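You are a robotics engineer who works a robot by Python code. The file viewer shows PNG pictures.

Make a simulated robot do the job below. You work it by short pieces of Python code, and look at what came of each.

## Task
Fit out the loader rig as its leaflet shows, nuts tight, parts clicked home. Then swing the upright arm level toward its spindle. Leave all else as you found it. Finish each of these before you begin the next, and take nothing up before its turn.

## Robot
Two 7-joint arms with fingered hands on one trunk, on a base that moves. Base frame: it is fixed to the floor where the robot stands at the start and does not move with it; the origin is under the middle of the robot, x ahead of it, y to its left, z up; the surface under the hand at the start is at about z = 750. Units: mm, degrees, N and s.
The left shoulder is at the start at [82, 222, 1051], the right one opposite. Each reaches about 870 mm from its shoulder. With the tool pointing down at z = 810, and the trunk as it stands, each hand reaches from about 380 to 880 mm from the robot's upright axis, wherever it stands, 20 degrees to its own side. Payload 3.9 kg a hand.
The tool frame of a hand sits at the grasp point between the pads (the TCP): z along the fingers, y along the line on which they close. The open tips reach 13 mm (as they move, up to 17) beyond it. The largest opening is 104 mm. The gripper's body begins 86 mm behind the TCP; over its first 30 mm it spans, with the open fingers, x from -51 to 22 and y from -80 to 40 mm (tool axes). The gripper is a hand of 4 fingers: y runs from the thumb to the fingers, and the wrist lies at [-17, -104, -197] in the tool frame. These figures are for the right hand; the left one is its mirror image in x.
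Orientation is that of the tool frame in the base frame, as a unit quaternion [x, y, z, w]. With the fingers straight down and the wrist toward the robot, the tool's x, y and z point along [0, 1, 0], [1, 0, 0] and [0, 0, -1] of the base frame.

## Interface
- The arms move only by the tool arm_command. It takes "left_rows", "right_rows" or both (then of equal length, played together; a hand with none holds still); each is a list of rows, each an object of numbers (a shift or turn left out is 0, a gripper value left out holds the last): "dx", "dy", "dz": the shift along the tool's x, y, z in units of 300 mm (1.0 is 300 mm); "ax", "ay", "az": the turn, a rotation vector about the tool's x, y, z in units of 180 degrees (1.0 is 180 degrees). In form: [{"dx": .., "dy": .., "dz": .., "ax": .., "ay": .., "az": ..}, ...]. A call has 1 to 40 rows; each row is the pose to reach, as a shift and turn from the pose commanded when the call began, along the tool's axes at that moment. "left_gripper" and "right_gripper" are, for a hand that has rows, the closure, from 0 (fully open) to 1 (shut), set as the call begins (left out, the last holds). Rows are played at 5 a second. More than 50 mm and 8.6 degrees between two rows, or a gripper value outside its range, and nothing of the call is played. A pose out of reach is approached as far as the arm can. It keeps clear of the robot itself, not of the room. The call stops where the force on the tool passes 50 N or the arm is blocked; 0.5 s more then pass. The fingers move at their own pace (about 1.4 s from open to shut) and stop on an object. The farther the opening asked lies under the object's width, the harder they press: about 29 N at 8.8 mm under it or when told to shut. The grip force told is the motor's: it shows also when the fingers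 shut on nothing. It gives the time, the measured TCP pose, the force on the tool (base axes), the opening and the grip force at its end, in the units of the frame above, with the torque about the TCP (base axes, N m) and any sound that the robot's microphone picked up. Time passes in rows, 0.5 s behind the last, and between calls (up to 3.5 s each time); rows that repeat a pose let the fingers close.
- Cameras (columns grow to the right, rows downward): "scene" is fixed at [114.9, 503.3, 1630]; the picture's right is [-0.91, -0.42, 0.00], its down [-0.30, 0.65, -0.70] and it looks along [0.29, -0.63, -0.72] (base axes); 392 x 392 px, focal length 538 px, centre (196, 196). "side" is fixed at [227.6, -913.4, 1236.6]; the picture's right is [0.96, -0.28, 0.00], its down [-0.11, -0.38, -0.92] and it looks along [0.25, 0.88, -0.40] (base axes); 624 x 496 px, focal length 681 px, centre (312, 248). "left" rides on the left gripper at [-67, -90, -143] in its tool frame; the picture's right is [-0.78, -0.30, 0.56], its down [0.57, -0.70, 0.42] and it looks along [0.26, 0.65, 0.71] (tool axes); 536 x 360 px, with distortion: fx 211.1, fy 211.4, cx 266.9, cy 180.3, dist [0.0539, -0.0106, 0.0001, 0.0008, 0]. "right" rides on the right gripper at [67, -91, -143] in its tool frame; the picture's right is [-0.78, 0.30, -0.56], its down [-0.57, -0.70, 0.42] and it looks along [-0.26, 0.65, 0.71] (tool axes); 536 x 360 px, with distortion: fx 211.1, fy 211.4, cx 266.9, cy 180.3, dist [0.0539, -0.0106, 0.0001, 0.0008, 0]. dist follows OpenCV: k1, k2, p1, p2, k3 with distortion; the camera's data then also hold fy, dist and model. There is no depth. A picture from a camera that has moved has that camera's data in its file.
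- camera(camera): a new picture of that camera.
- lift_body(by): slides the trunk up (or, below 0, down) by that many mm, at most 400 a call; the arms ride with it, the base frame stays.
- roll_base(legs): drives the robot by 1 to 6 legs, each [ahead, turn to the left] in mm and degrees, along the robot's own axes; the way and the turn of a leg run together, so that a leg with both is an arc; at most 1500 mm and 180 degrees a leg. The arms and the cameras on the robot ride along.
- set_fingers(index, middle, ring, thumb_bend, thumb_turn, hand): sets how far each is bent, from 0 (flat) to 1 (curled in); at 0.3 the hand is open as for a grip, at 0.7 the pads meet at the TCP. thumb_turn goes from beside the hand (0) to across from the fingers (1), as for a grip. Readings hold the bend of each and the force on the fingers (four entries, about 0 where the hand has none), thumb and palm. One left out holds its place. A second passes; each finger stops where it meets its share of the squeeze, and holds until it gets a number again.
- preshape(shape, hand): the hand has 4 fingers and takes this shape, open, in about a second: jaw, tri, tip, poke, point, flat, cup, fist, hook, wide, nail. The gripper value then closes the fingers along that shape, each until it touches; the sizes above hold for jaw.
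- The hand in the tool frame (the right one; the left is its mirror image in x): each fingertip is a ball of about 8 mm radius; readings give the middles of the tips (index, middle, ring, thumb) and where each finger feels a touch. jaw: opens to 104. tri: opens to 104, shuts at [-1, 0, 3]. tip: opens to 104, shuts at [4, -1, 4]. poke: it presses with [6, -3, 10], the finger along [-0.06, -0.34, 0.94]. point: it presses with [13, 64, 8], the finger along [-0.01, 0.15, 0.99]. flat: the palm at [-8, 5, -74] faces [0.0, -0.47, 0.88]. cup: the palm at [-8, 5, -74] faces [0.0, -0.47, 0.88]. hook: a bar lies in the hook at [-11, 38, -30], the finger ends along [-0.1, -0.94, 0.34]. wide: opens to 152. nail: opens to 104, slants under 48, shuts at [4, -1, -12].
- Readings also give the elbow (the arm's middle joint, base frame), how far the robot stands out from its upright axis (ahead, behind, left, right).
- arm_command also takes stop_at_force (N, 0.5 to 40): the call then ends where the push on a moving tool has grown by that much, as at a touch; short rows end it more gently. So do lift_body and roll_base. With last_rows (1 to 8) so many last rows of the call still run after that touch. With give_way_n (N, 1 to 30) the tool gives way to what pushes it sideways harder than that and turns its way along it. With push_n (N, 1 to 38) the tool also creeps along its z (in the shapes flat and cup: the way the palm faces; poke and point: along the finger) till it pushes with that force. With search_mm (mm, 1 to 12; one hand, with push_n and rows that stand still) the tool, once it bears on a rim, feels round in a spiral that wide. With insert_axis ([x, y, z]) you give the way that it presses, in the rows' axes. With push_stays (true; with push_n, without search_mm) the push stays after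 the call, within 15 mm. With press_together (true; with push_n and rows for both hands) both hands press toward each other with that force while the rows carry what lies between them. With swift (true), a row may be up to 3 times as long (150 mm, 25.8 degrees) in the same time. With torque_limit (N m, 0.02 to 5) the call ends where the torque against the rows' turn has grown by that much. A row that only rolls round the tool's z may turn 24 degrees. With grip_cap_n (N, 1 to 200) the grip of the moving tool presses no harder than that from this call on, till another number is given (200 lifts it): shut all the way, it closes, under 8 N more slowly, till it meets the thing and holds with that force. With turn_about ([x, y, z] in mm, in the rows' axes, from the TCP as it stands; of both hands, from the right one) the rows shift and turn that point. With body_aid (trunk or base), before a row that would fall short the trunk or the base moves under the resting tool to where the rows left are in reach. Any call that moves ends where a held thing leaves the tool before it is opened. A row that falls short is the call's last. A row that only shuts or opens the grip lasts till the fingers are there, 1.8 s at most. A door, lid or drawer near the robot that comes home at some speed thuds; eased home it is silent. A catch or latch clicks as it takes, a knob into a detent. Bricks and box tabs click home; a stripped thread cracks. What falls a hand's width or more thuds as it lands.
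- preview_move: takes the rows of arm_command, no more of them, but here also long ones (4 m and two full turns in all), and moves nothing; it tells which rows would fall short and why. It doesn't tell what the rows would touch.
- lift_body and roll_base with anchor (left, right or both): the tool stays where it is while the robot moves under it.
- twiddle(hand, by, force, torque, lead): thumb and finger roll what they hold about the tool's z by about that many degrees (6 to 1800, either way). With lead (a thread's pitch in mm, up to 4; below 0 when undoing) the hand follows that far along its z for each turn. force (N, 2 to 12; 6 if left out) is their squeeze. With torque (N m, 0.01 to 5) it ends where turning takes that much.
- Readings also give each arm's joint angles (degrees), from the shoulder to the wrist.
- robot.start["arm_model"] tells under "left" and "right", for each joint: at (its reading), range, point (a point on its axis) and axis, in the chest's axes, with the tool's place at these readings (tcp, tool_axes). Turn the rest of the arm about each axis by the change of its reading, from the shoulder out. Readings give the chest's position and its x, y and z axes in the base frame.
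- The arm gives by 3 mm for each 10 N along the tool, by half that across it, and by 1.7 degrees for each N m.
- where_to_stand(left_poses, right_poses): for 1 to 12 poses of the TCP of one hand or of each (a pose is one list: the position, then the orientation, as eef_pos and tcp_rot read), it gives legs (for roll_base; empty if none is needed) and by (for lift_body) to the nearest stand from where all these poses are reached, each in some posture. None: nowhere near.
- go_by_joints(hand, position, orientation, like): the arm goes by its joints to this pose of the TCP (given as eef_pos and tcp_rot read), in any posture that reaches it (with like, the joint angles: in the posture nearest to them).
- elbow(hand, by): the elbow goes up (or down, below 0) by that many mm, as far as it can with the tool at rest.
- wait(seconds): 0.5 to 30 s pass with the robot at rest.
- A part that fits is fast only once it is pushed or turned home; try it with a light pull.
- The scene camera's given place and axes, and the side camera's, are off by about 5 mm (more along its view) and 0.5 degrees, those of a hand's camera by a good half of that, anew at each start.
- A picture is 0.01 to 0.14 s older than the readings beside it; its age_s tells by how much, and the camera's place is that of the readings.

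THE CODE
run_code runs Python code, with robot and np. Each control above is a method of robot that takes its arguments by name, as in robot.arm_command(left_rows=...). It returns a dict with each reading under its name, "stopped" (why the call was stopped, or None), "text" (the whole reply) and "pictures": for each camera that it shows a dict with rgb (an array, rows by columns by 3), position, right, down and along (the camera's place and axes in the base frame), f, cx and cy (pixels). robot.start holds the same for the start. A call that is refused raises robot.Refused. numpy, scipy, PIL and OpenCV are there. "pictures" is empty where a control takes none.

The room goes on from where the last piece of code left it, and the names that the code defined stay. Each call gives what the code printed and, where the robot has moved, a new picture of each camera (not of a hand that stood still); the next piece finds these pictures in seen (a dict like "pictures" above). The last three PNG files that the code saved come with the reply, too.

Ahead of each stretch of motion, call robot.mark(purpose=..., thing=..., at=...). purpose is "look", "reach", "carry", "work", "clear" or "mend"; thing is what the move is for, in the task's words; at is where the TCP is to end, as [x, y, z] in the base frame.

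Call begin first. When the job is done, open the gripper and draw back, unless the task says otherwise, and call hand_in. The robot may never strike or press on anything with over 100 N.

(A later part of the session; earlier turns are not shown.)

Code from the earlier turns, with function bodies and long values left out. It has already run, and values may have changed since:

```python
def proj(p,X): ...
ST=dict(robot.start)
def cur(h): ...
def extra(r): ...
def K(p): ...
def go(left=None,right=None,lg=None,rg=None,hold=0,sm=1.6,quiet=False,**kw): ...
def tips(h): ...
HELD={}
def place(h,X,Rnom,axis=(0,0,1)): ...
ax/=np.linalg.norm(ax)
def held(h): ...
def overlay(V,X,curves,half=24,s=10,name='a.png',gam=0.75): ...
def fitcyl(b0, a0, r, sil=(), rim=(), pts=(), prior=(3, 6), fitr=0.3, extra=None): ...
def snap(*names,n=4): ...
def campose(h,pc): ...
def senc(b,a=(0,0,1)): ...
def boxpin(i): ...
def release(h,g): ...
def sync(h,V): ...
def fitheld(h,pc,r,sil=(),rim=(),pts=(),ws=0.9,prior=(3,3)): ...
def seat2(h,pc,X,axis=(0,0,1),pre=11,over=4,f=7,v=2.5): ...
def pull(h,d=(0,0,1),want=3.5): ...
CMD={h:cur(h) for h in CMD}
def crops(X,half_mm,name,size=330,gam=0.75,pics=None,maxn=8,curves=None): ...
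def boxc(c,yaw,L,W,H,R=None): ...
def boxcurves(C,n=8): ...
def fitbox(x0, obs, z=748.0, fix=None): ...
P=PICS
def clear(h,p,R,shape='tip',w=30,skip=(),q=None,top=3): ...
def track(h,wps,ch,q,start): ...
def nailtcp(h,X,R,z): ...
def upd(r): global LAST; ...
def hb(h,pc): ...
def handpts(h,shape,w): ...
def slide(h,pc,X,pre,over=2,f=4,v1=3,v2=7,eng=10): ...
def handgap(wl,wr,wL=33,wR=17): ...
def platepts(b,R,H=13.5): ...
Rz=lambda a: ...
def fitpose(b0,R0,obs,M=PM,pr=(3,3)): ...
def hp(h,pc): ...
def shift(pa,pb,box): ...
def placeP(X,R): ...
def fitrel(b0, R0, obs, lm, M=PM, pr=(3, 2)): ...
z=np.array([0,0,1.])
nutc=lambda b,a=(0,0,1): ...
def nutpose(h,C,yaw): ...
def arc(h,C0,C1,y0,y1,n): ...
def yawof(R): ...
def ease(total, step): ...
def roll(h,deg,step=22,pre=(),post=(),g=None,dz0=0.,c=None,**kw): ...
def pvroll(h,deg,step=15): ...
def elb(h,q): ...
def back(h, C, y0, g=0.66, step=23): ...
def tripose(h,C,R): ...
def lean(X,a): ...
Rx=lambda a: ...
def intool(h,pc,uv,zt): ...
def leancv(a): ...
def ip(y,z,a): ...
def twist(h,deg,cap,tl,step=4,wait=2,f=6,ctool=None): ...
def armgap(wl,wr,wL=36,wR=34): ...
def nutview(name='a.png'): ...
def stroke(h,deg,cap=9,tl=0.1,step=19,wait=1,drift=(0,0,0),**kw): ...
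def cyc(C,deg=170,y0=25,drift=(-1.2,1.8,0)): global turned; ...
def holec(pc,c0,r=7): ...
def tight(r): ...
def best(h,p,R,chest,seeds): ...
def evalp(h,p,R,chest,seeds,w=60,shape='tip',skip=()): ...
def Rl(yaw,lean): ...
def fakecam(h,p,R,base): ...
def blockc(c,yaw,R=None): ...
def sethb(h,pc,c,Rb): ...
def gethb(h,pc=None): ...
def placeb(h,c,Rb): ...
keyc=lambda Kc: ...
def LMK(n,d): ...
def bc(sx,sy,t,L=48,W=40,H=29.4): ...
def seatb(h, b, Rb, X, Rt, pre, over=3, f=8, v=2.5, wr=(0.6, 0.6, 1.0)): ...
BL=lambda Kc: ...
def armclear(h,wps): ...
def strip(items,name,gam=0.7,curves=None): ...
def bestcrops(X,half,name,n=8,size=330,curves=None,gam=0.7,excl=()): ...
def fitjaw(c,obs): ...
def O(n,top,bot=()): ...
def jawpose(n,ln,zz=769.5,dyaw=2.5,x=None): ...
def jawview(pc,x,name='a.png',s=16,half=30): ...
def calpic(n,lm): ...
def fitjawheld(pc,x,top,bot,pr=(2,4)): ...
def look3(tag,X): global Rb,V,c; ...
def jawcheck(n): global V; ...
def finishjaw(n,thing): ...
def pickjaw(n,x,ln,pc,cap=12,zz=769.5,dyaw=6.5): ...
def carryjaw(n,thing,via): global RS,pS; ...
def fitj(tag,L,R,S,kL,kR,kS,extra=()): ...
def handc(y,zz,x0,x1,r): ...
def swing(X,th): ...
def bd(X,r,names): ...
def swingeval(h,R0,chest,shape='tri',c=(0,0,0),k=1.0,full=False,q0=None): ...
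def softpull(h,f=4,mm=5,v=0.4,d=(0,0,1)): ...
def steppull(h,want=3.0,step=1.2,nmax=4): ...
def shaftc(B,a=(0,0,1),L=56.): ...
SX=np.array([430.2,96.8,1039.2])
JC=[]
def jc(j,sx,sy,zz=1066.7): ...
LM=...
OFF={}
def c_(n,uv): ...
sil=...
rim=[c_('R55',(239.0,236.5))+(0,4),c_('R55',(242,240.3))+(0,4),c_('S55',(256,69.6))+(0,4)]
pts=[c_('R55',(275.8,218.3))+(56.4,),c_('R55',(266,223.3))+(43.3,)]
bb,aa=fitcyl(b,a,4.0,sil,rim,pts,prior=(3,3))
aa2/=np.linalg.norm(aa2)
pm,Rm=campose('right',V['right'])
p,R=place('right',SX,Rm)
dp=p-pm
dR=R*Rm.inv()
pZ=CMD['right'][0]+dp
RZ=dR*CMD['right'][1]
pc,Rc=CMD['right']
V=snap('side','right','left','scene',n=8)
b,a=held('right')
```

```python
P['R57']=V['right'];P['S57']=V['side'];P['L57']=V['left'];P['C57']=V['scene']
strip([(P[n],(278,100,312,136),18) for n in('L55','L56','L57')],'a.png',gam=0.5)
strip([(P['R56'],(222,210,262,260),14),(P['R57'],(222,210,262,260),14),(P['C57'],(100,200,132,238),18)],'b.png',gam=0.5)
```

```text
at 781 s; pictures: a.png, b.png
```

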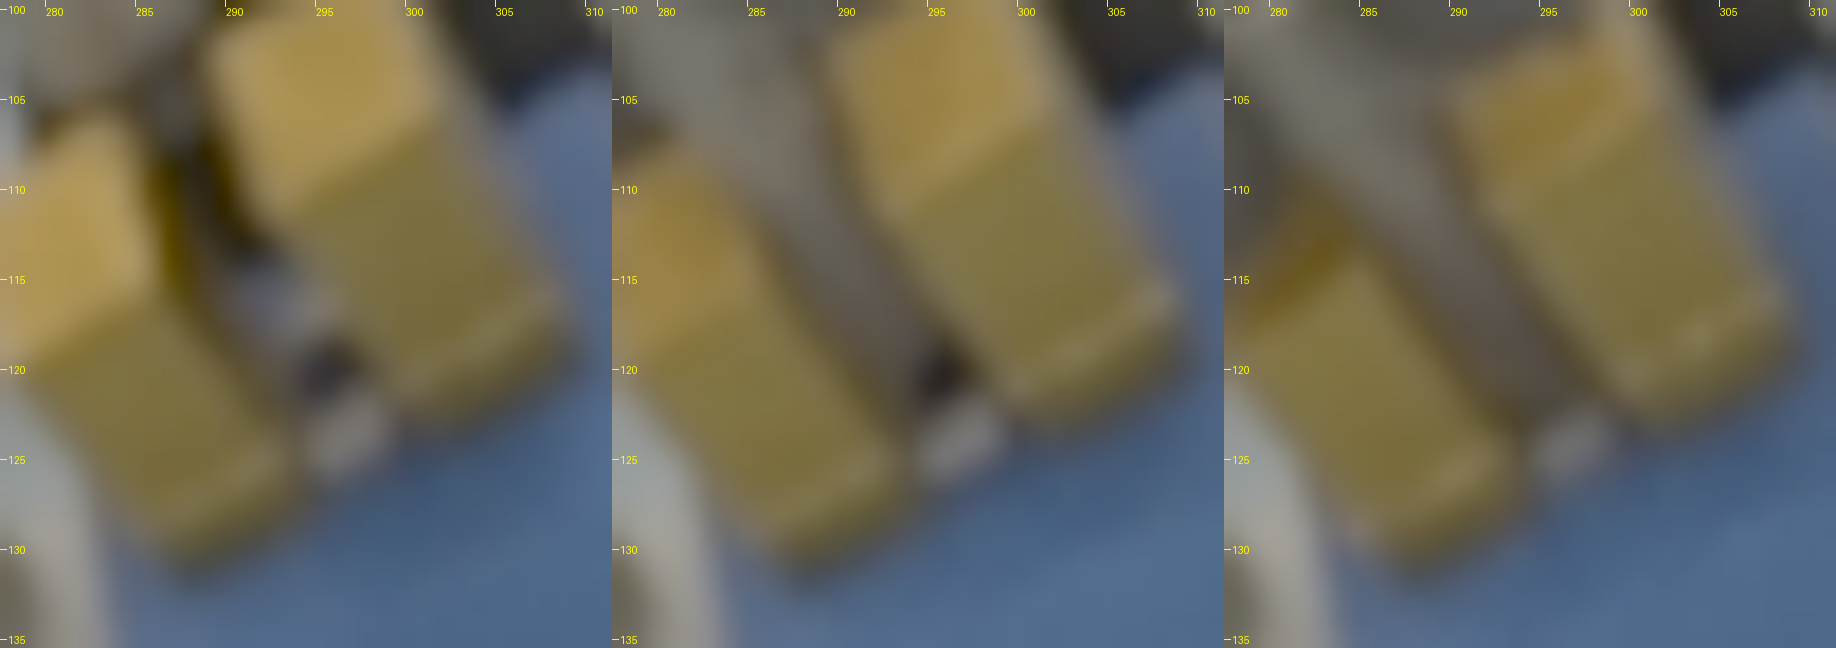

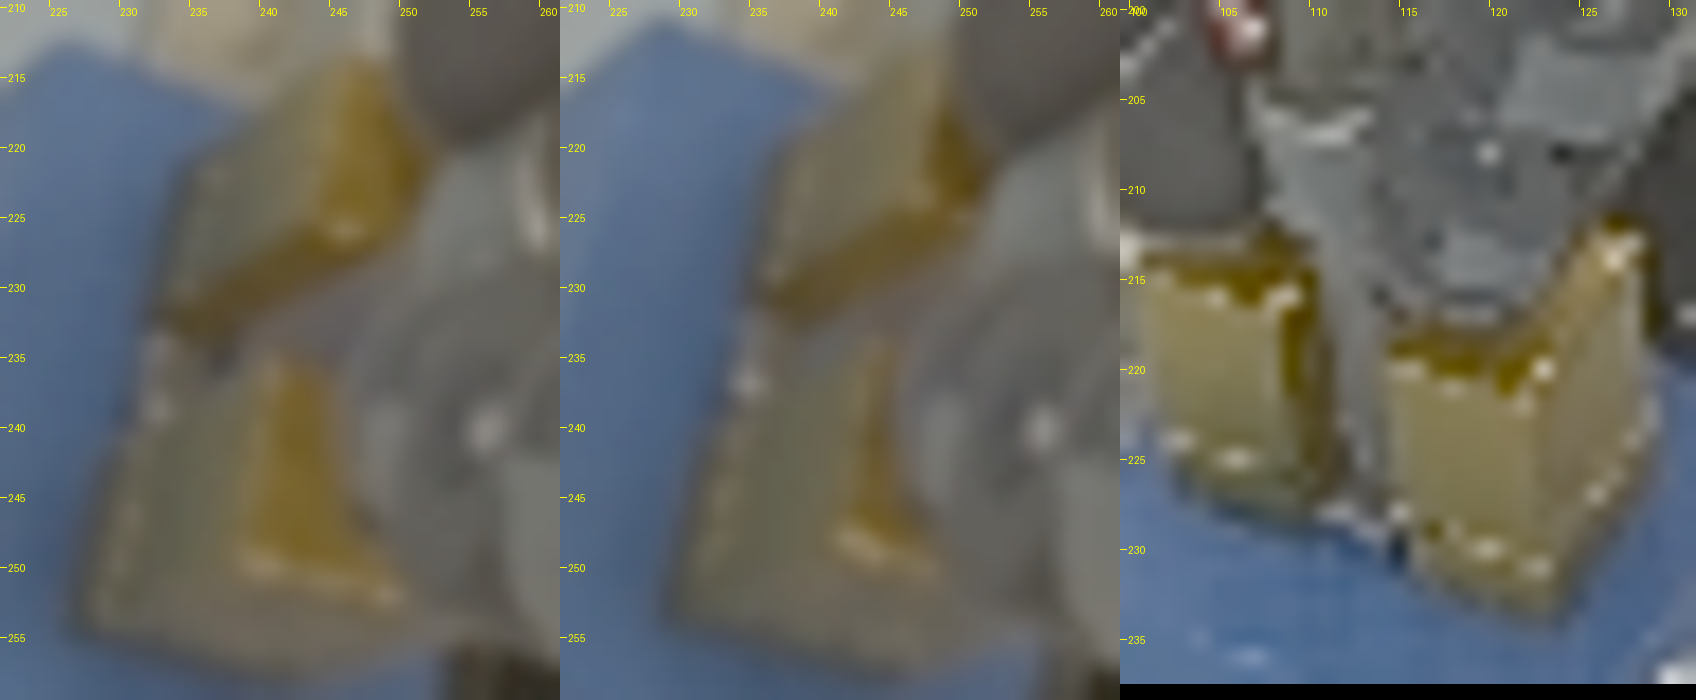

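```python
bestcrops(SX+z*3,22,'a.png',n=12,size=330,excl=('R55','R56','R57','L55','L56','L57'))
for n in('L57','R57'):
    k=K(P[n]);print(n,k['position'].round())
    for dy in(-8.3,-5.3,0,4,5.3,8.3):
        print(dy,(proj(k,SX+np.array([0,dy,5.8]))+OFF.get(n[0]+'55',0)).round(1),(proj(k,SX+np.array([0,dy,0]))+OFF.get(n[0]+'55',0)).round(1))
```

```text
[('L15', np.float64(1.74)), ('L20', np.float64(1.51)), ('L13', np.float64(1.49)), ('L48', np.float64(1.35)), ('L43', np.float64(1.29)), ('L36', np.float64(1.27)), ('L45', np.float64(1.27)), ('L40', np.float64(1.26)), ('L42', np.float64(1.22)), ('L39', np.float64(1.19)), ('R44', np.float64(1.15)), ('L24', np.float64(1.14))]
L57 [ 370.  318. 1233.]
-8.3 [294.6 115.4] [296.6 118.1]
-5.3 [295.  116.9] [297.  119.6]
0 [295.6 119.5] [297.6 122.2]
4 [296.1 121.6] [298.1 124.3]
5.3 [296.2 122.3] [298.2 124.9]
8.3 [296.6 123.8] [298.6 126.5]
R57 [ 357.  176. 1230.]
-8.3 [250.7 240.6] [247.9 242. ]
-5.3 [248.1 239.6] [245.3 241. ]
0 [243.4 237.8] [240.7 239.3]
4 [239.8 236.5] [237.1 237.9]
5.3 [238.6 236. ] [235.9 237.5]
8.3 [235.8 235. ] [233.2 236.5]
at 781 s; pictures: a.png
```

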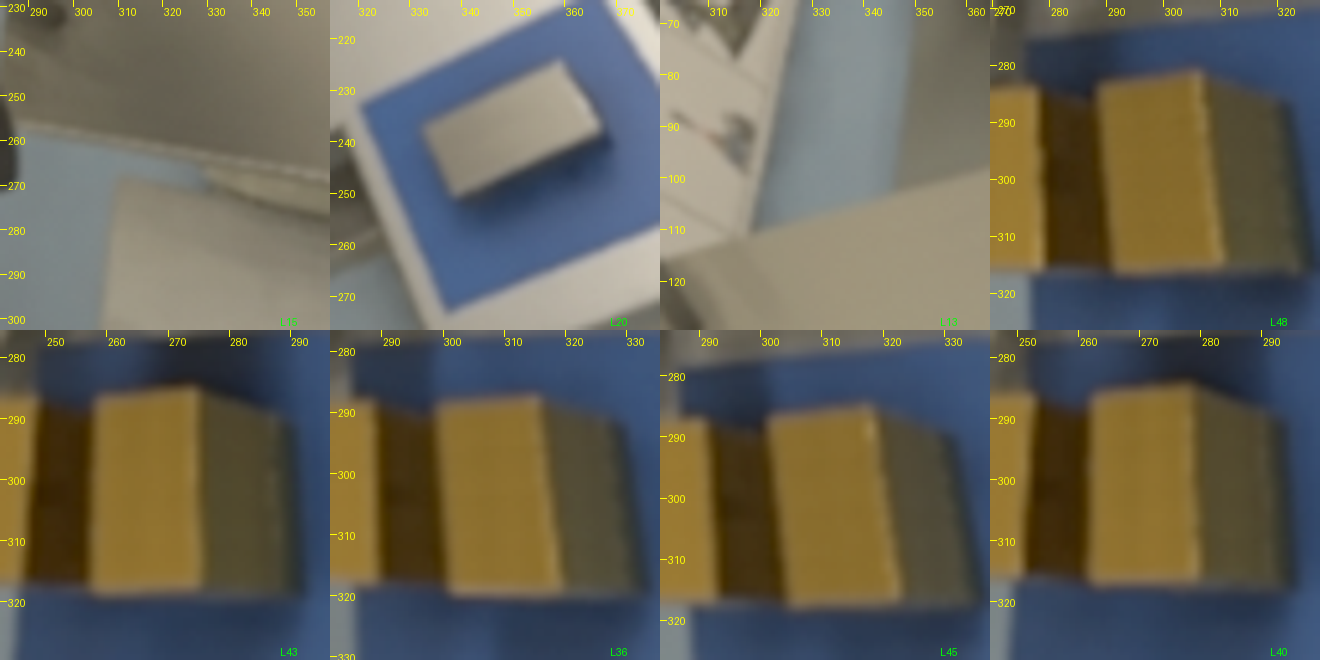

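```python
names=[n for n in ('L28','L29','L30','L31','L32','L33','L34','L35','R30','R31','R33','R34') if n in P]
crops(SX+z*3,22,'a.png',size=400,pics={n:P[n] for n in names},gam=0.6)
```

```text
at 781 s; pictures: a.png
```

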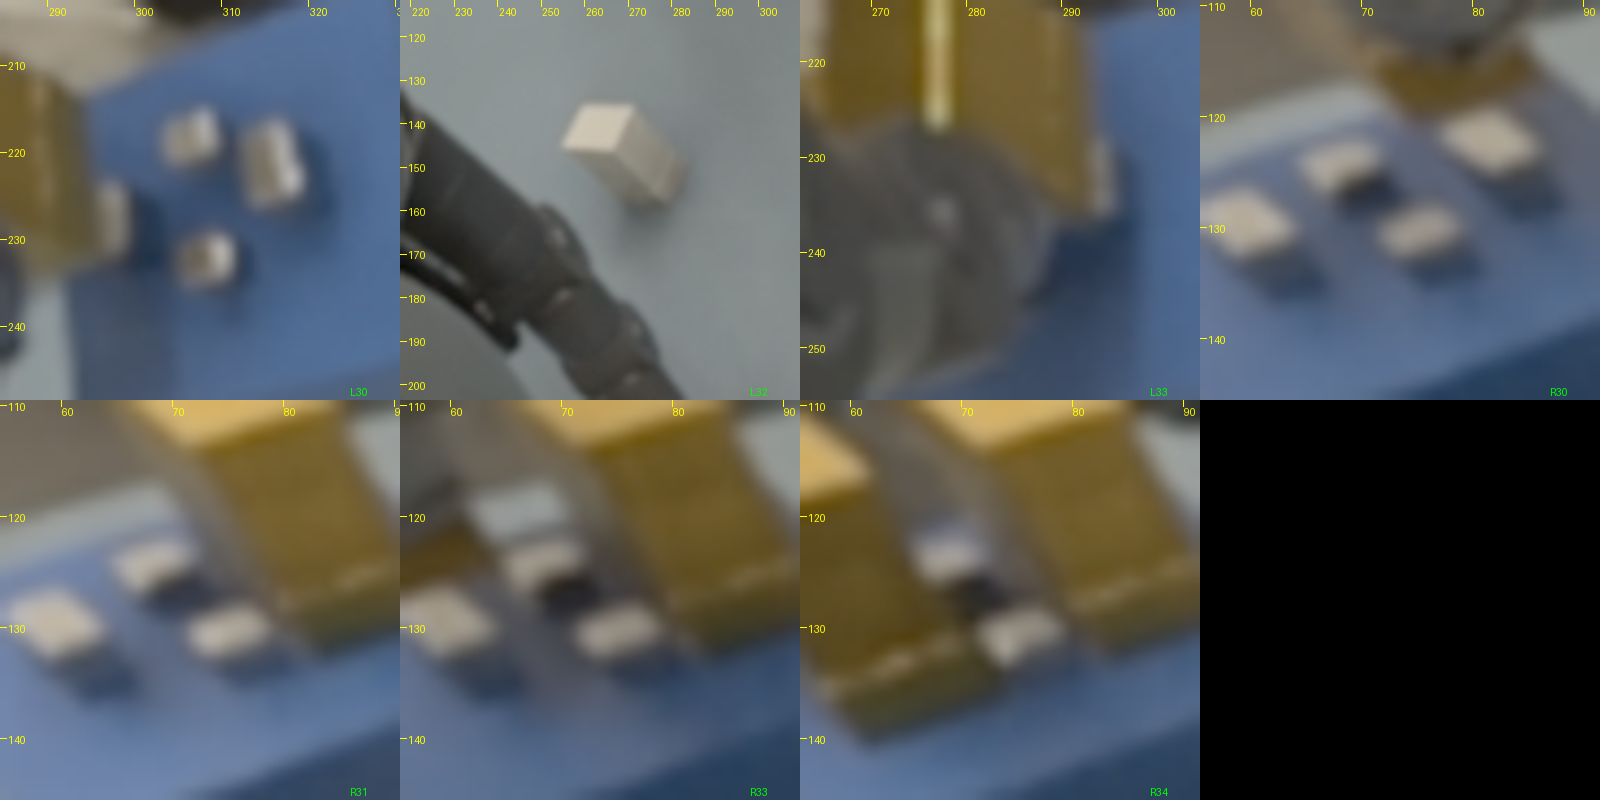

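```python
from scipy.ndimage import map_coordinates
import matplotlib;matplotlib.use('Agg')
import matplotlib.pyplot as plt
fig,ax=plt.subplots(1,2,figsize=(14,6))
dys=np.linspace(-10,16,105)
for n in('L55','L56','L57'):
    uv=proj(K(P['L57']),SX+np.c_[0*dys,dys,0*dys+5.5])+OFF['L55']
    im_=P[n]['f32'];ax[0].plot(dys,map_coordinates(im_[...,0],[uv[:,1],uv[:,0]],order=3),label=n)
for n in('R55','R56','R57'):
    uv=proj(K(P[n]),SX+np.c_[0*dys+1.5,dys,0*dys+5.5])
    im_=P[n]['f32'];ax[1].plot(dys,map_coordinates(im_[...,0],[uv[:,1],uv[:,0]],order=3),label=n)
for a_ in ax:a_.legend();a_.grid()
plt.savefig('a.png')
```

```text
Traceback (most recent call last):
  File "code319", line 2, in <module>
    import matplotlib;matplotlib.use('Agg')
    ^^^^^^^^^^^^^^^^^
ModuleNotFoundError: No module named 'matplotlib'
at 781 s; pictures: none, as the robot has not moved
```

```python
dys=np.arange(-6,15.,1.0);print('dy ',dys.astype(int).tolist())
for n in('L55','L56','L57'):
    uv=proj(K(P['L57']),SX+np.c_[0*dys,dys,0*dys+5.5])+OFF['L55']
    print(n,map_coordinates(P[n]['f32'][...,0],[uv[:,1],uv[:,0]],order=3).round().astype(int).tolist())
for n in('R55','R56','R57'):
    uv=proj(K(P[n]),SX+np.c_[0*dys+1.5,dys,0*dys+5.5])
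    print(n,map_coordinates(P[n]['f32'][...,0],[uv[:,1],uv[:,0]],order=3).round().astype(int).tolist())
# shaft top against the jaws in the right camera
strip([(P['R57'],(222,200,292,262),20)],'a.png',gam=0.5)
```

```text
dy  [-6, -5, -4, -3, -2, -1, 0, 1, 2, 3, 4, 5, 6, 7, 8, 9, 10, 11, 12, 13, 14]
L55 [58, 55, 46, 35, 25, 17, 13, 12, 14, 20, 28, 38, 48, 54, 56, 54, 48, 39, 30, 24, 20]
L56 [35, 32, 28, 24, 19, 14, 11, 8, 7, 11, 19, 29, 39, 48, 54, 55, 50, 41, 31, 24, 21]
L57 [33, 31, 29, 28, 27, 27, 27, 26, 26, 25, 25, 28, 33, 40, 45, 47, 44, 39, 32, 27, 24]
R55 [80, 80, 80, 80, 79, 78, 80, 83, 70, 44, 31, 32, 37, 41, 47, 46, 33, 23, 23, 24, 24]
R56 [44, 49, 51, 50, 50, 51, 57, 63, 53, 41, 29, 22, 26, 29, 31, 34, 33, 24, 23, 25, 24]
R57 [51, 46, 40, 43, 46, 45, 49, 51, 46, 42, 39, 37, 37, 38, 41, 44, 40, 31, 26, 24, 24]
at 781 s; pictures: a.png
```

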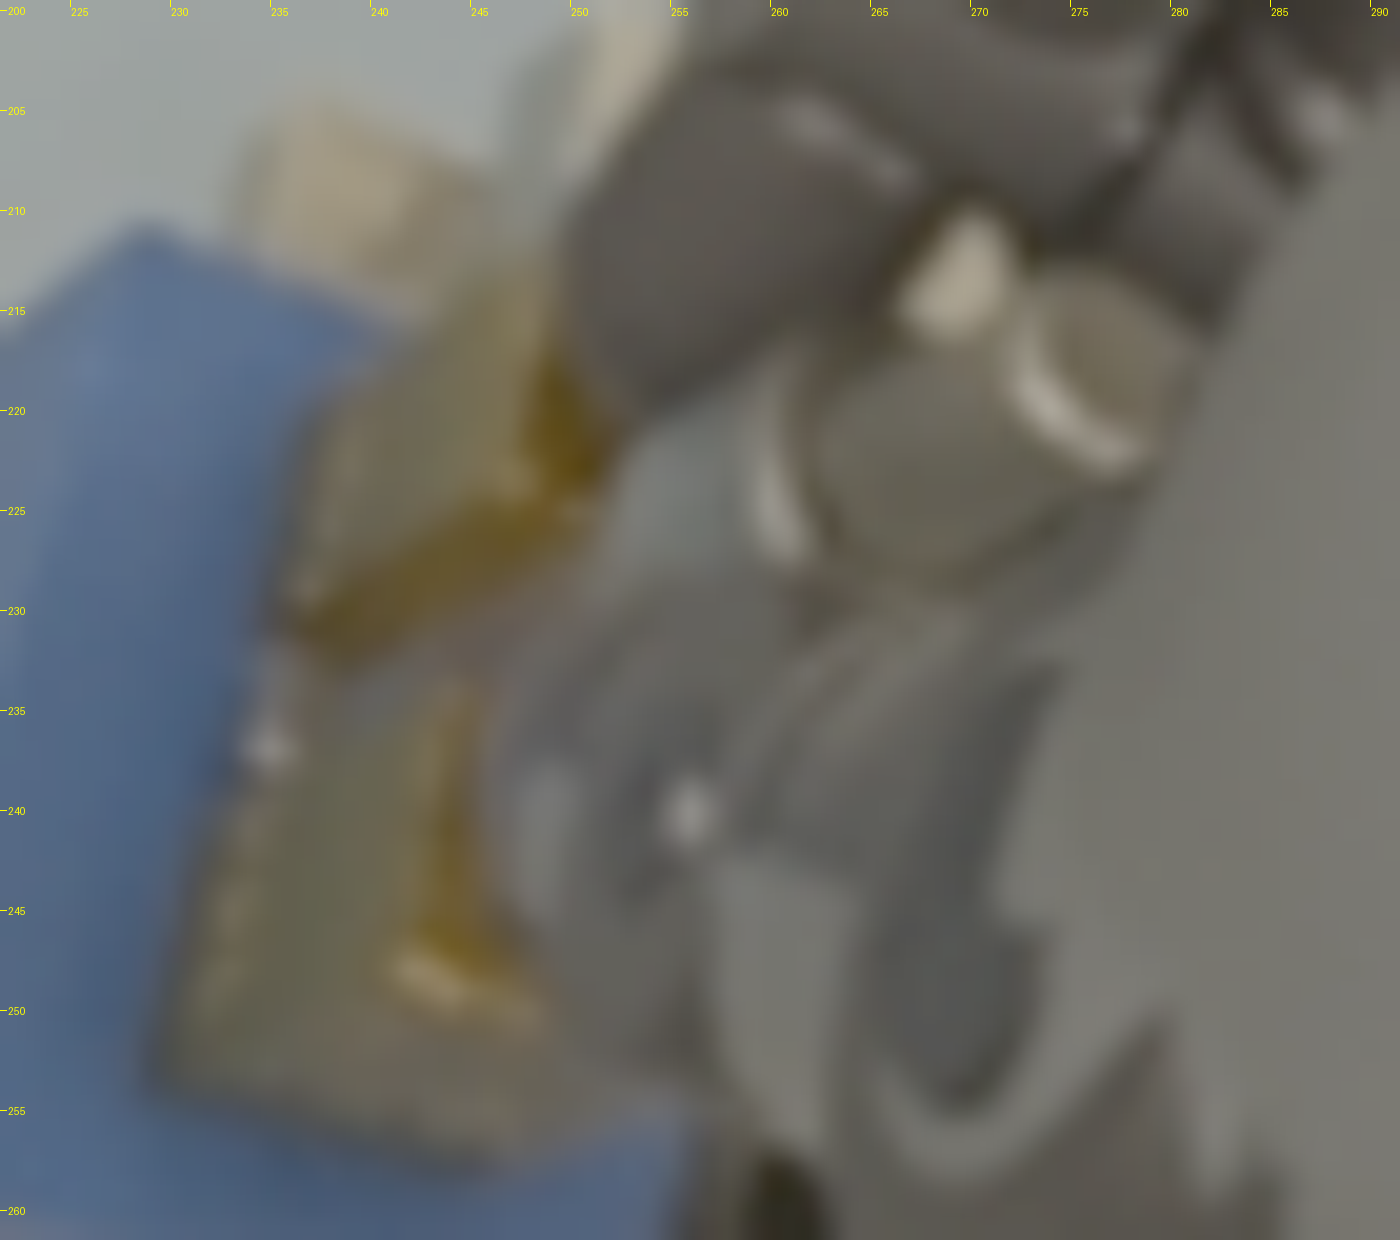

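```python
robot.mark(purpose='work',thing='shaft',at=[429.8,96.4,1081])
pc,Rc=CMD['right'];print(pc)
r=go(right=[(pc+np.array([0.2,-1.8,1.0]),Rc,2.0),(pc+np.array([0.2,-1.8,-10.0]),Rc,2.0)],stop_at_force=6,sm=0.8)
print(ST['right_fingertips'],ST['right_finger forces'],ST.get('right_touch'))
V=snap('side','right','left','scene',n=8)
b,a=held('right');print(b-SX,a)
strip([(P['S57'],(236,40,276,100),12),(V['side'],(236,40,276,100),12),(V['left'],(262,80,312,136),13)],'a.png',gam=0.55)
```

```text
[ 429.6   98.2 1086.7]
right p [ 430.7   96.8 1085.6] z [ 0.004  0.024 -1.   ] y [ 0.983 -0.183 -0.001] F [0.1, -0.5, -0.9] M [0.02, -0.05, 0.03] w 6.6 gf 14.0 stopped stopped in row 6 (right hand): the force on the tool changed by as much as was asked; the commanded pose now lies on the row's line, as far along as the tool got
   err [0.9 0.4 8.9] [-0.01 -0.16 -0.16] q [119.0, 34.6, -84.8, 76.0, -93.4, 83.6, -102.4]
  > right joints allow a turn about the tool's z of: [60.0, -60.0]
  > stopped in row 6 (right hand): the force on the tool changed by as much as was asked; the commanded pose now lies on the row's line, as far along as the tool got
[[8.1, 9.7, 3.2], [-11.9, 5.9, 4.1], [-30.3, -5.5, -65.2], [-0.4, -11.5, 1.5]] [8.3, 6.6, 0.1, 0.0, 11.4, 0.1] [[4.5, 5.7, 4.1], [-6.8, 3.9, 3.8], None, [0.0, -5.8, 2.4]]
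[ 0.47785654 -0.64186034  4.65373509] [ 0.00044118 -0.0028565   0.99999582]
at 783 s; pictures: scene, side, a.png
```

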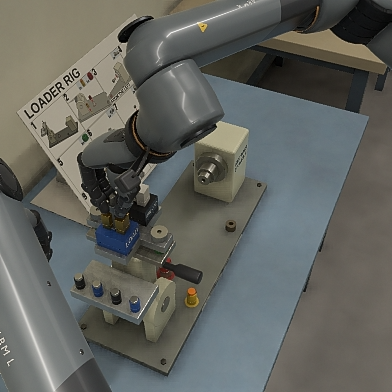

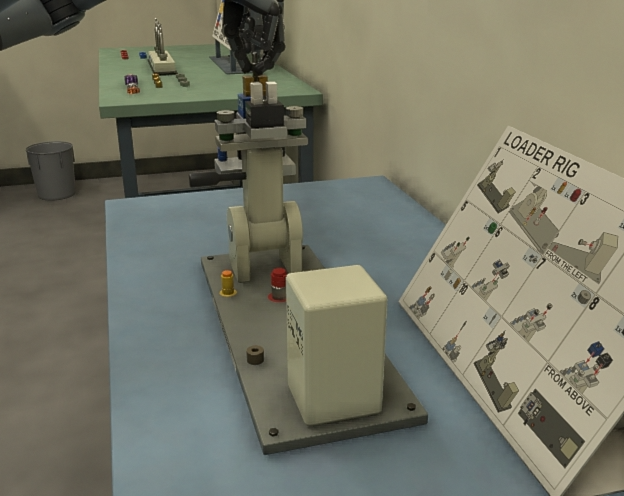

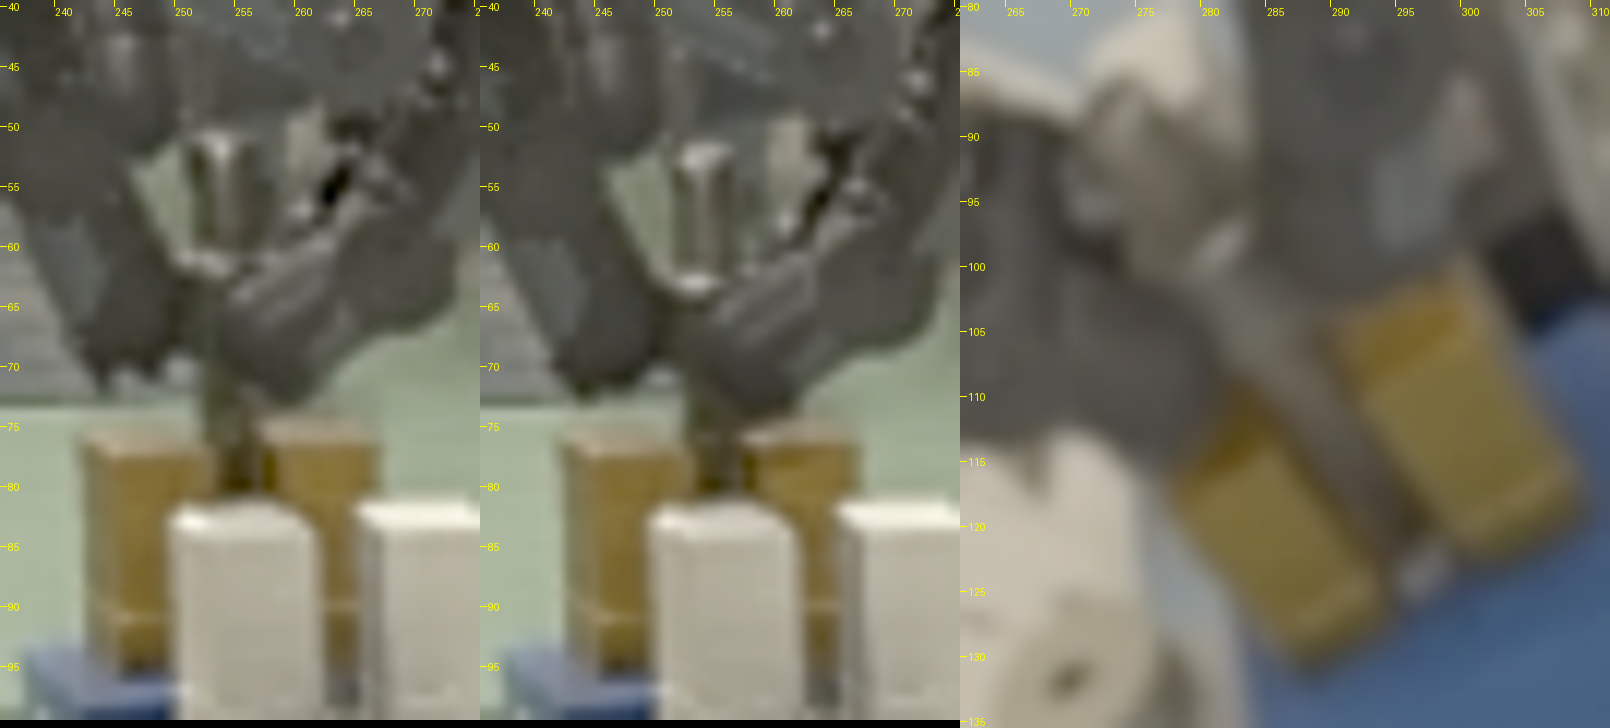

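```python
P['R58']=V['right'];P['S58']=V['side'];P['L58']=V['left'];P['C58']=V['scene']
print('dy ',dys.astype(int).tolist())
for n in('L56','L57','L58'):
    uv=proj(K(P['L57']),SX+np.c_[0*dys,dys,0*dys+5.5])+OFF['L55']
    print(n,map_coordinates(P[n]['f32'][...,0],[uv[:,1],uv[:,0]],order=3).round().astype(int).tolist())
print(shift(P['S57'],P['S58'],(250,48,258,66)),shift(P['S57'],P['S58'],(236,30,276,60)),shift(P['S55'],P['S58'],(212,124,284,152)))
print(shift(P['L55'],P['L58'],(290,122,320,150)))
strip([(P['R57'],(225,205,290,262),14),(P['R58'],(225,205,290,262),14)],'a.png',gam=0.5)
strip([(P[n],(278,100,312,136),18) for n in('L56','L57','L58')],'b.png',gam=0.5)
print(r['text'])
```

```text
dy  [-6, -5, -4, -3, -2, -1, 0, 1, 2, 3, 4, 5, 6, 7, 8, 9, 10, 11, 12, 13, 14]
L56 [35, 32, 28, 24, 19, 14, 11, 8, 7, 11, 19, 29, 39, 48, 54, 55, 50, 41, 31, 24, 21]
L57 [33, 31, 29, 28, 27, 27, 27, 26, 26, 25, 25, 28, 33, 40, 45, 47, 44, 39, 32, 27, 24]
L58 [28, 27, 26, 24, 23, 22, 21, 21, 22, 25, 29, 35, 41, 48, 51, 50, 43, 35, 27, 23, 21]
(array([0.03, 1.26], dtype=float32), 0.864) (array([0.16, 1.21], dtype=float32), 0.869) (array([-0.01,  0.01], dtype=float32), 0.997)
(array([ 0.89, -0.74], dtype=float32), 0.765)
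clock: 782.9
left_eef_pos: [460.3, 243.8, 1089.8]
left_tcp_rot: [0.991, 0.133, -0.001, 0.0]
left_force: [0.7, 0.4, -0.4]
left_moment: [0.0, -0.01, 0.03]
left_gripper_width: 32.6
left_grip_force: 0.0
left_shape: tip
left_bend: [0.57, 0.93, 0.95, 0.57, 1.0]
left_finger forces: [0.0, 0.0, 0.1, 0.1, 0.1, 0.0]
left_fingertips: [[-8.7, 24.1, 4.3], [10.8, -3.5, -45.3], [29.9, -7.4, -53.9], [0.6, -24.8, 4.0]]
left_joint angles: [73.5, 72.7, -40.0, 87.2, 118.3, -88.1, -36.8]
left_elbow: [136.3, 444.1, 1152.6]
right_eef_pos: [430.7, 96.8, 1085.6]
right_tcp_rot: [0.769, 0.639, 0.009, -0.008]
right_force: [0.1, -0.5, -0.9]
right_moment: [0.02, -0.05, 0.03]
right_gripper_width: 6.6
right_grip_force: 14.0
right_shape: tri
right_bend: [0.69, 0.7, 1.0, 0.66, 1.0]
right_finger forces: [8.3, 6.6, 0.1, 0.0, 11.4, 0.1]
right_fingertips: [[8.1, 9.7, 3.2], [-11.9, 5.9, 4.1], [-30.3, -5.5, -65.2], [-0.4, -11.5, 1.5]]
right_touch: [[4.5, 5.7, 4.1], [-6.8, 3.9, 3.8], -, [0.0, -5.8, 2.4]]
right_joint angles: [119.0, 34.6, -84.8, 76.0, -93.4, 83.6, -102.4]
right_elbow: [206.2, -231.1, 1279.4]
right joints allow a turn about the tool's z of: [60.0, -60.0]
trunk travel left (down, up): [-552.0, 388.0]
robot x, y, heading: [-130.4, 1.1, -0.0]
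stands out: [645.0, 235.0, 517.0, 298.0]
chest position: [-131.2, -1.2, 1098.6]
chest axes: [[1.0, 0.0025, -0.0001], [-0.0025, 1.0, -0.0001], [0.0001, 0.0001, 1.0]]
stopped in row 6 (right hand): the force on the tool changed by as much as was asked; the commanded pose now lies on the row's line, as far along as the tool got
at 783 s; pictures: a.png, b.png
```

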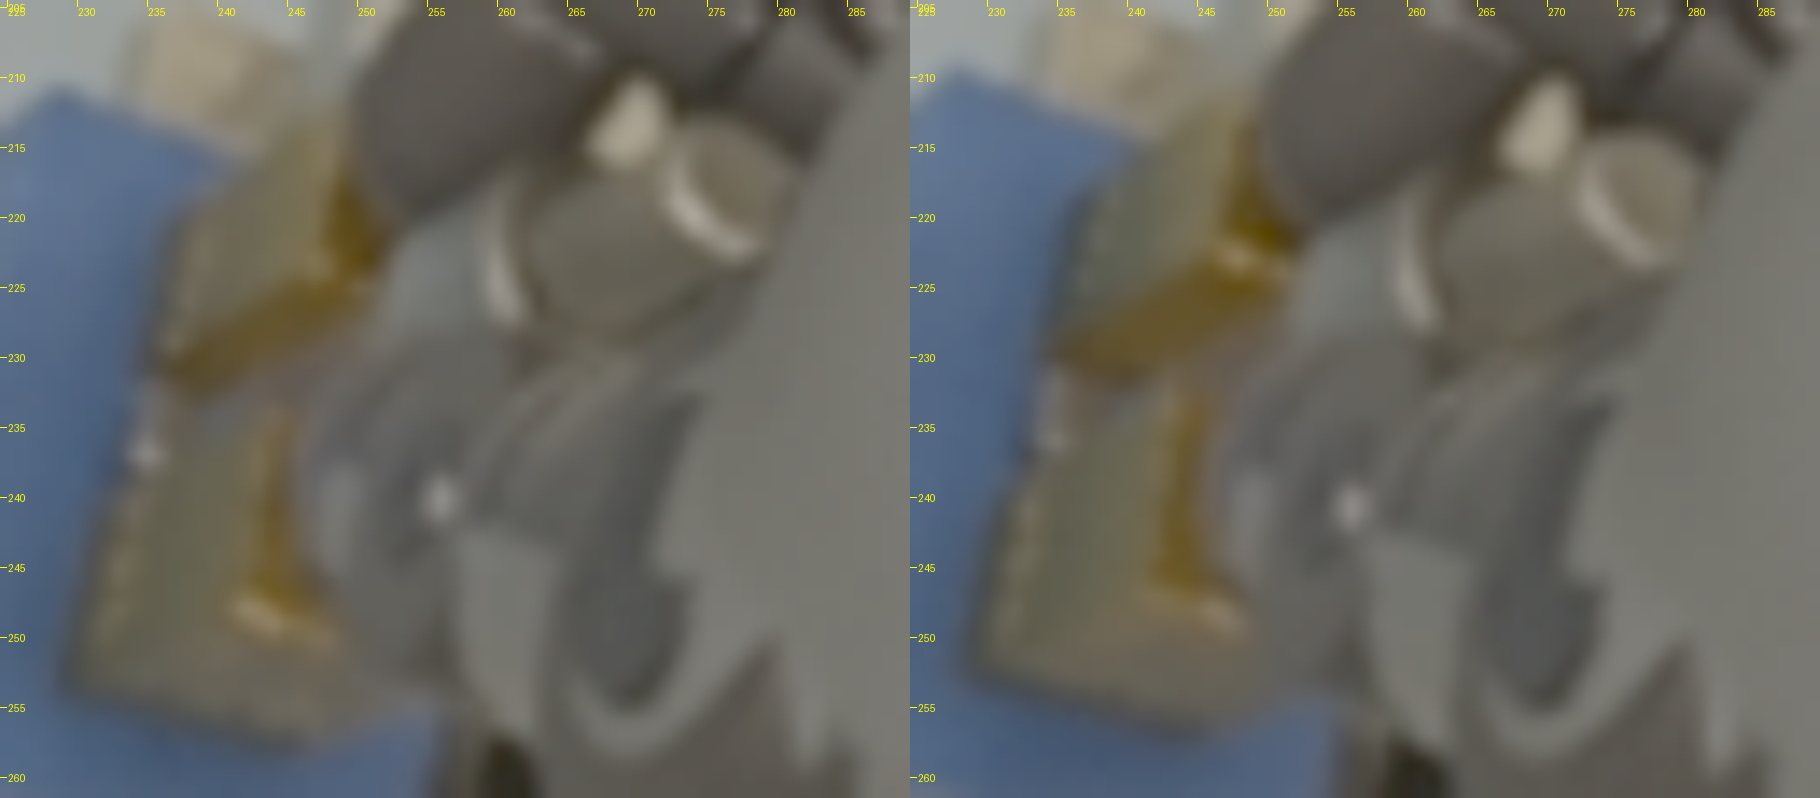

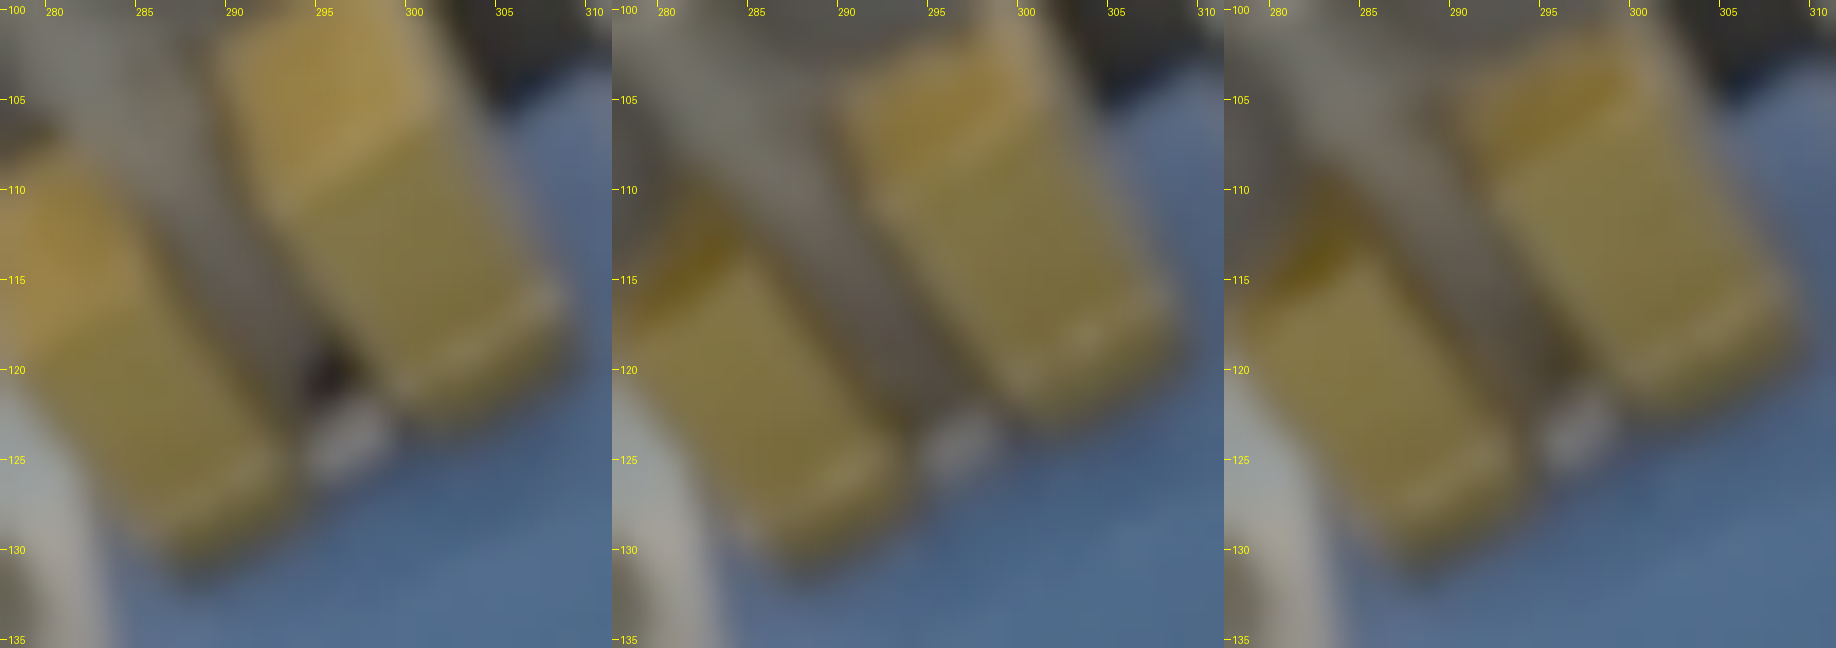

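```python
pc,Rc=CMD['right'];print(pc)
r=go(right=[(pc+np.array([-0.2,-0.2,-9.0]),Rc,1.8)],stop_at_force=7,sm=0.8)
print(ST['right_fingertips'],ST['right_finger forces'],ST.get('right_touch'))
V=snap('side','right','left','scene',n=8)
b,a=held('right');print(b-SX,a,shift(P['S58'],V['side'],(250,48,258,66)))
strip([(P['S58'],(236,40,276,100),12),(V['side'],(236,40,276,100),12),(V['left'],(262,80,312,136),13)],'a.png',gam=0.55)
```

```text
[ 430.7   96.8 1085.6]
right p [ 431.1   96.  1081.6] z [ 0.004  0.024 -1.   ] y [ 0.984 -0.18  -0.001] F [0.2, 0.0, 0.6] M [0.01, 0.03, 0.02] w 6.1 gf 13.4 stopped stopped in row 6 (right hand): the force on the tool changed by as much as was asked; the commanded pose now lies on the row's line, as far along as the tool got
   err [ 0.6 -0.6  5. ] [-0.   -0.    0.16] q [118.7, 34.7, -85.0, 76.4, -93.7, 83.3, -102.1]
  > right joints allow a turn about the tool's z of: [60.0, -60.0]
  > heard: snap
  > stopped in row 6 (right hand): the force on the tool changed by as much as was asked; the commanded pose now lies on the row's line, as far along as the tool got
[[8.1, 9.7, 3.2], [-11.1, 7.2, 4.6], [-29.8, -4.2, -64.4], [-0.4, -11.5, 1.5]] [9.9, 5.5, 0.0, 0.0, 13.9, 0.0] [[5.1, 6.9, 5.2], [-6.0, 4.3, 4.0], None, [1.0, -7.9, 3.8]]
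Traceback (most recent call last):
  File "code323", line 5, in <module>
    b,a=held('right');print(b-SX,a,shift(P['S58'],V['side'],(250,48,258,66)))
                                   ~~~~~^^^^^^^^^^^^^^^^^^^^^^^^^^^^^^^^^^^^
  File "code140", line 3, in shift
    w=np.eye(2,3,dtype=np.float32);cc,w=cv2.findTransformECC(A,B,w,cv2.MOTION_TRANSLATION,(3,100,1e-5),None,1);return w[:,2].round(2),round(cc,3)
                                        ~~~~~~~~~~~~~~~~~~~~^^^^^^^^^^^^^^^^^^^^^^^^^^^^^^^^^^^^^^^^^^^^^^^^^^
cv2.error: OpenCV(4.12.0) /io/opencv/modules/video/src/ecc.cpp:574: error: (-7:Iterations do not converge) NaN encountered. in function 'findTransformECC'
at 785 s; pictures: scene, right, side
```

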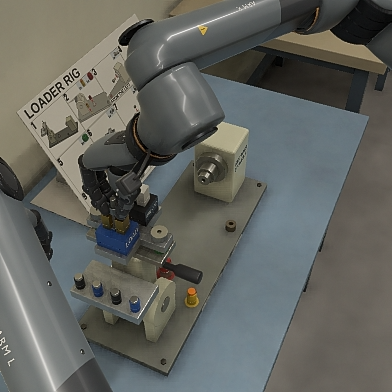

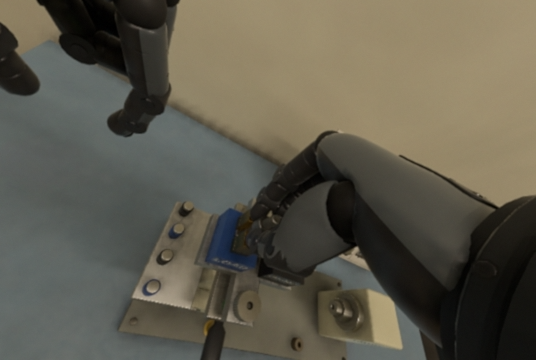

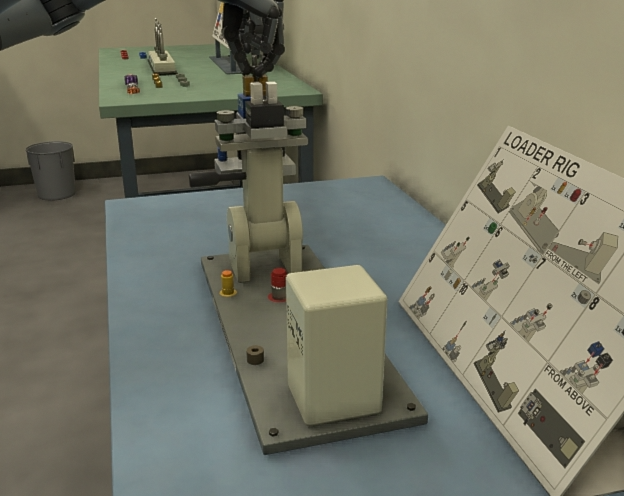

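```python
P['S59']=V['side'];P['R59']=V['right'];P['L59']=V['left']
print(held('right')[0]-SX)
robot.mark(purpose='work',thing='shaft (light check pull)',at=[431,96,1083])
f=steppull('right',1.3,0.7,4)
V=snap('side','right','left',n=8)
print(ST['right_finger forces'],ST.get('right_touch'))
strip([(P['S58'],(236,40,276,100),12),(P['S59'],(236,40,276,100),12),(V['side'],(236,40,276,100),12)],'a.png',gam=0.55)
```

```text
[ 0.88108457 -1.44200169  0.65373568]
0 mean F [-0.78, 1.5, 1.0] moved [0.3 0.  0. ] None
1 mean F [-1.66, 1.62, -1.72] moved [ 0.5 -0.1  0.1] None
[8.0, 5.2, 0.0, 0.0, 14.3, 0.0] [[5.2, 5.3, 4.7], [-5.9, 3.4, 4.5], None, [1.9, -8.2, 3.1]]
at 786 s; pictures: scene, side, a.png
```

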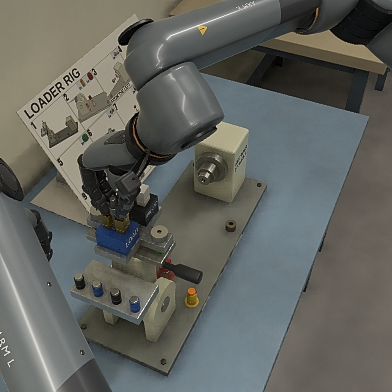

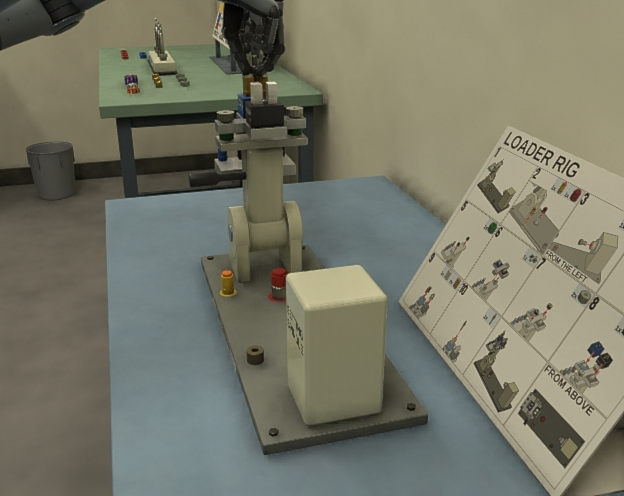

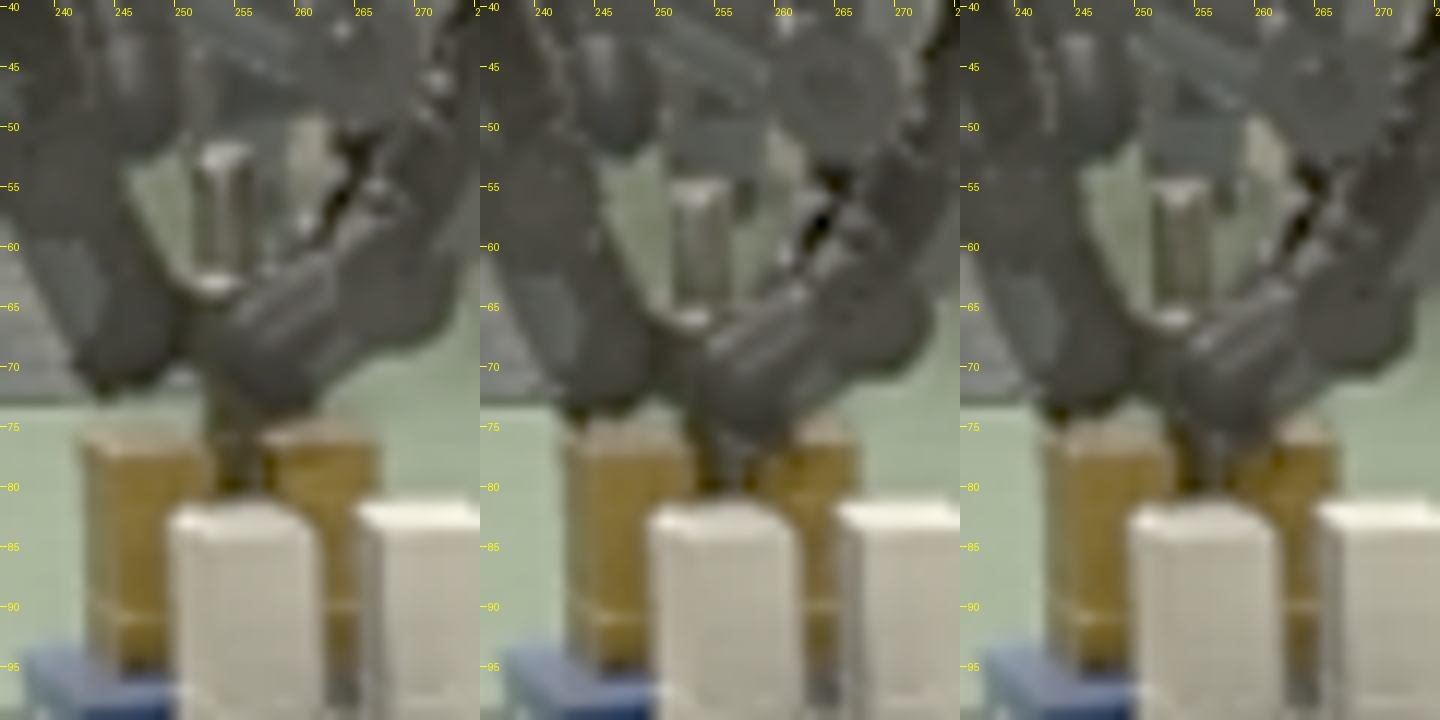

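```python
import linecache
ks=sorted([k for k in linecache.cache if str(k).startswith('code') and str(k)[4:].isdigit()],key=lambda s:int(s[4:]))
print(len(ks))
hit=[k for k in ks if 'collet' in ''.join(linecache.cache[k][2]) and 'robot.mark' in ''.join(linecache.cache[k][2])]
print(hit)
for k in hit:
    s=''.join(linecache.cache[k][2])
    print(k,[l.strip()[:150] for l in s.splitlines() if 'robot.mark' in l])
```

```text
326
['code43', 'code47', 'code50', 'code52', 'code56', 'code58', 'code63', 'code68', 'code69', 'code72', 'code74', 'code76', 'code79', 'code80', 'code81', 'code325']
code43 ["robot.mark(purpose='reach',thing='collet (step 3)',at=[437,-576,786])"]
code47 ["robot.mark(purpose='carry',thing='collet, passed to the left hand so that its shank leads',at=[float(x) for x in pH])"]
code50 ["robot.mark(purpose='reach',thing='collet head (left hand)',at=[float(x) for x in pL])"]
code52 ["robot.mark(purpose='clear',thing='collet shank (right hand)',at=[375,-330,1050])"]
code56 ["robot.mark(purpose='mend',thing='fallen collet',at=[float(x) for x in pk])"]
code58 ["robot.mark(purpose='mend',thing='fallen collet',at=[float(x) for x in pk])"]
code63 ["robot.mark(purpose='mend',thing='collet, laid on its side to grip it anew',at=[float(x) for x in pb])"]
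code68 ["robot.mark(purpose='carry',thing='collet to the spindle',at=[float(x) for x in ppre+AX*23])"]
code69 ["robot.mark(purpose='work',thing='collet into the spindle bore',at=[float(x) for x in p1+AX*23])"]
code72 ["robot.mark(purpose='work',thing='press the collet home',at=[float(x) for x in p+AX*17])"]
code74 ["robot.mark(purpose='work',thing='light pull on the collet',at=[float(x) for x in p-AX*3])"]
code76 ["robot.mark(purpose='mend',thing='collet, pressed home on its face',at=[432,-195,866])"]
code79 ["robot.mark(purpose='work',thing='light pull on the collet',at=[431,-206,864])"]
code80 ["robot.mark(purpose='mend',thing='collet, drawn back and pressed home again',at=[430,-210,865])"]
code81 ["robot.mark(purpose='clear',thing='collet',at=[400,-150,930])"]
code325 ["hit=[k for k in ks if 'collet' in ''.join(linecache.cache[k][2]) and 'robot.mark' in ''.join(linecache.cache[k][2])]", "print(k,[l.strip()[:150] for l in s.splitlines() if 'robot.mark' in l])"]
at 786 s; pictures: none, as the robot has not moved
```

```python
print(extra.__code__.co_filename)
print([ (n,P[n]['kind']) for n in P][:12])
V=snap('side','scene','left',n=12)
strip([(V['side'],(470,150,624,330),7)],'a.png',gam=0.9)
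strip([(V['scene'],(15,10,195,230),6)],'b.png',gam=0.9)
strip([(P['R52'],(235,60,335,145),9),(P['R54'],(212,80,312,165),9)],'c.png',gam=0.6)
```

```text
code10
[('S', 'side'), ('C', 'scene'), ('L0', 'left'), ('L1', 'left'), ('R0', 'right'), ('R1', 'right'), ('L2', 'left'), ('L3', 'left'), ('L5', 'left'), ('L6', 'left'), ('R2', 'right'), ('R3', 'right')]
at 786 s; pictures: a.png, b.png, c.png
```

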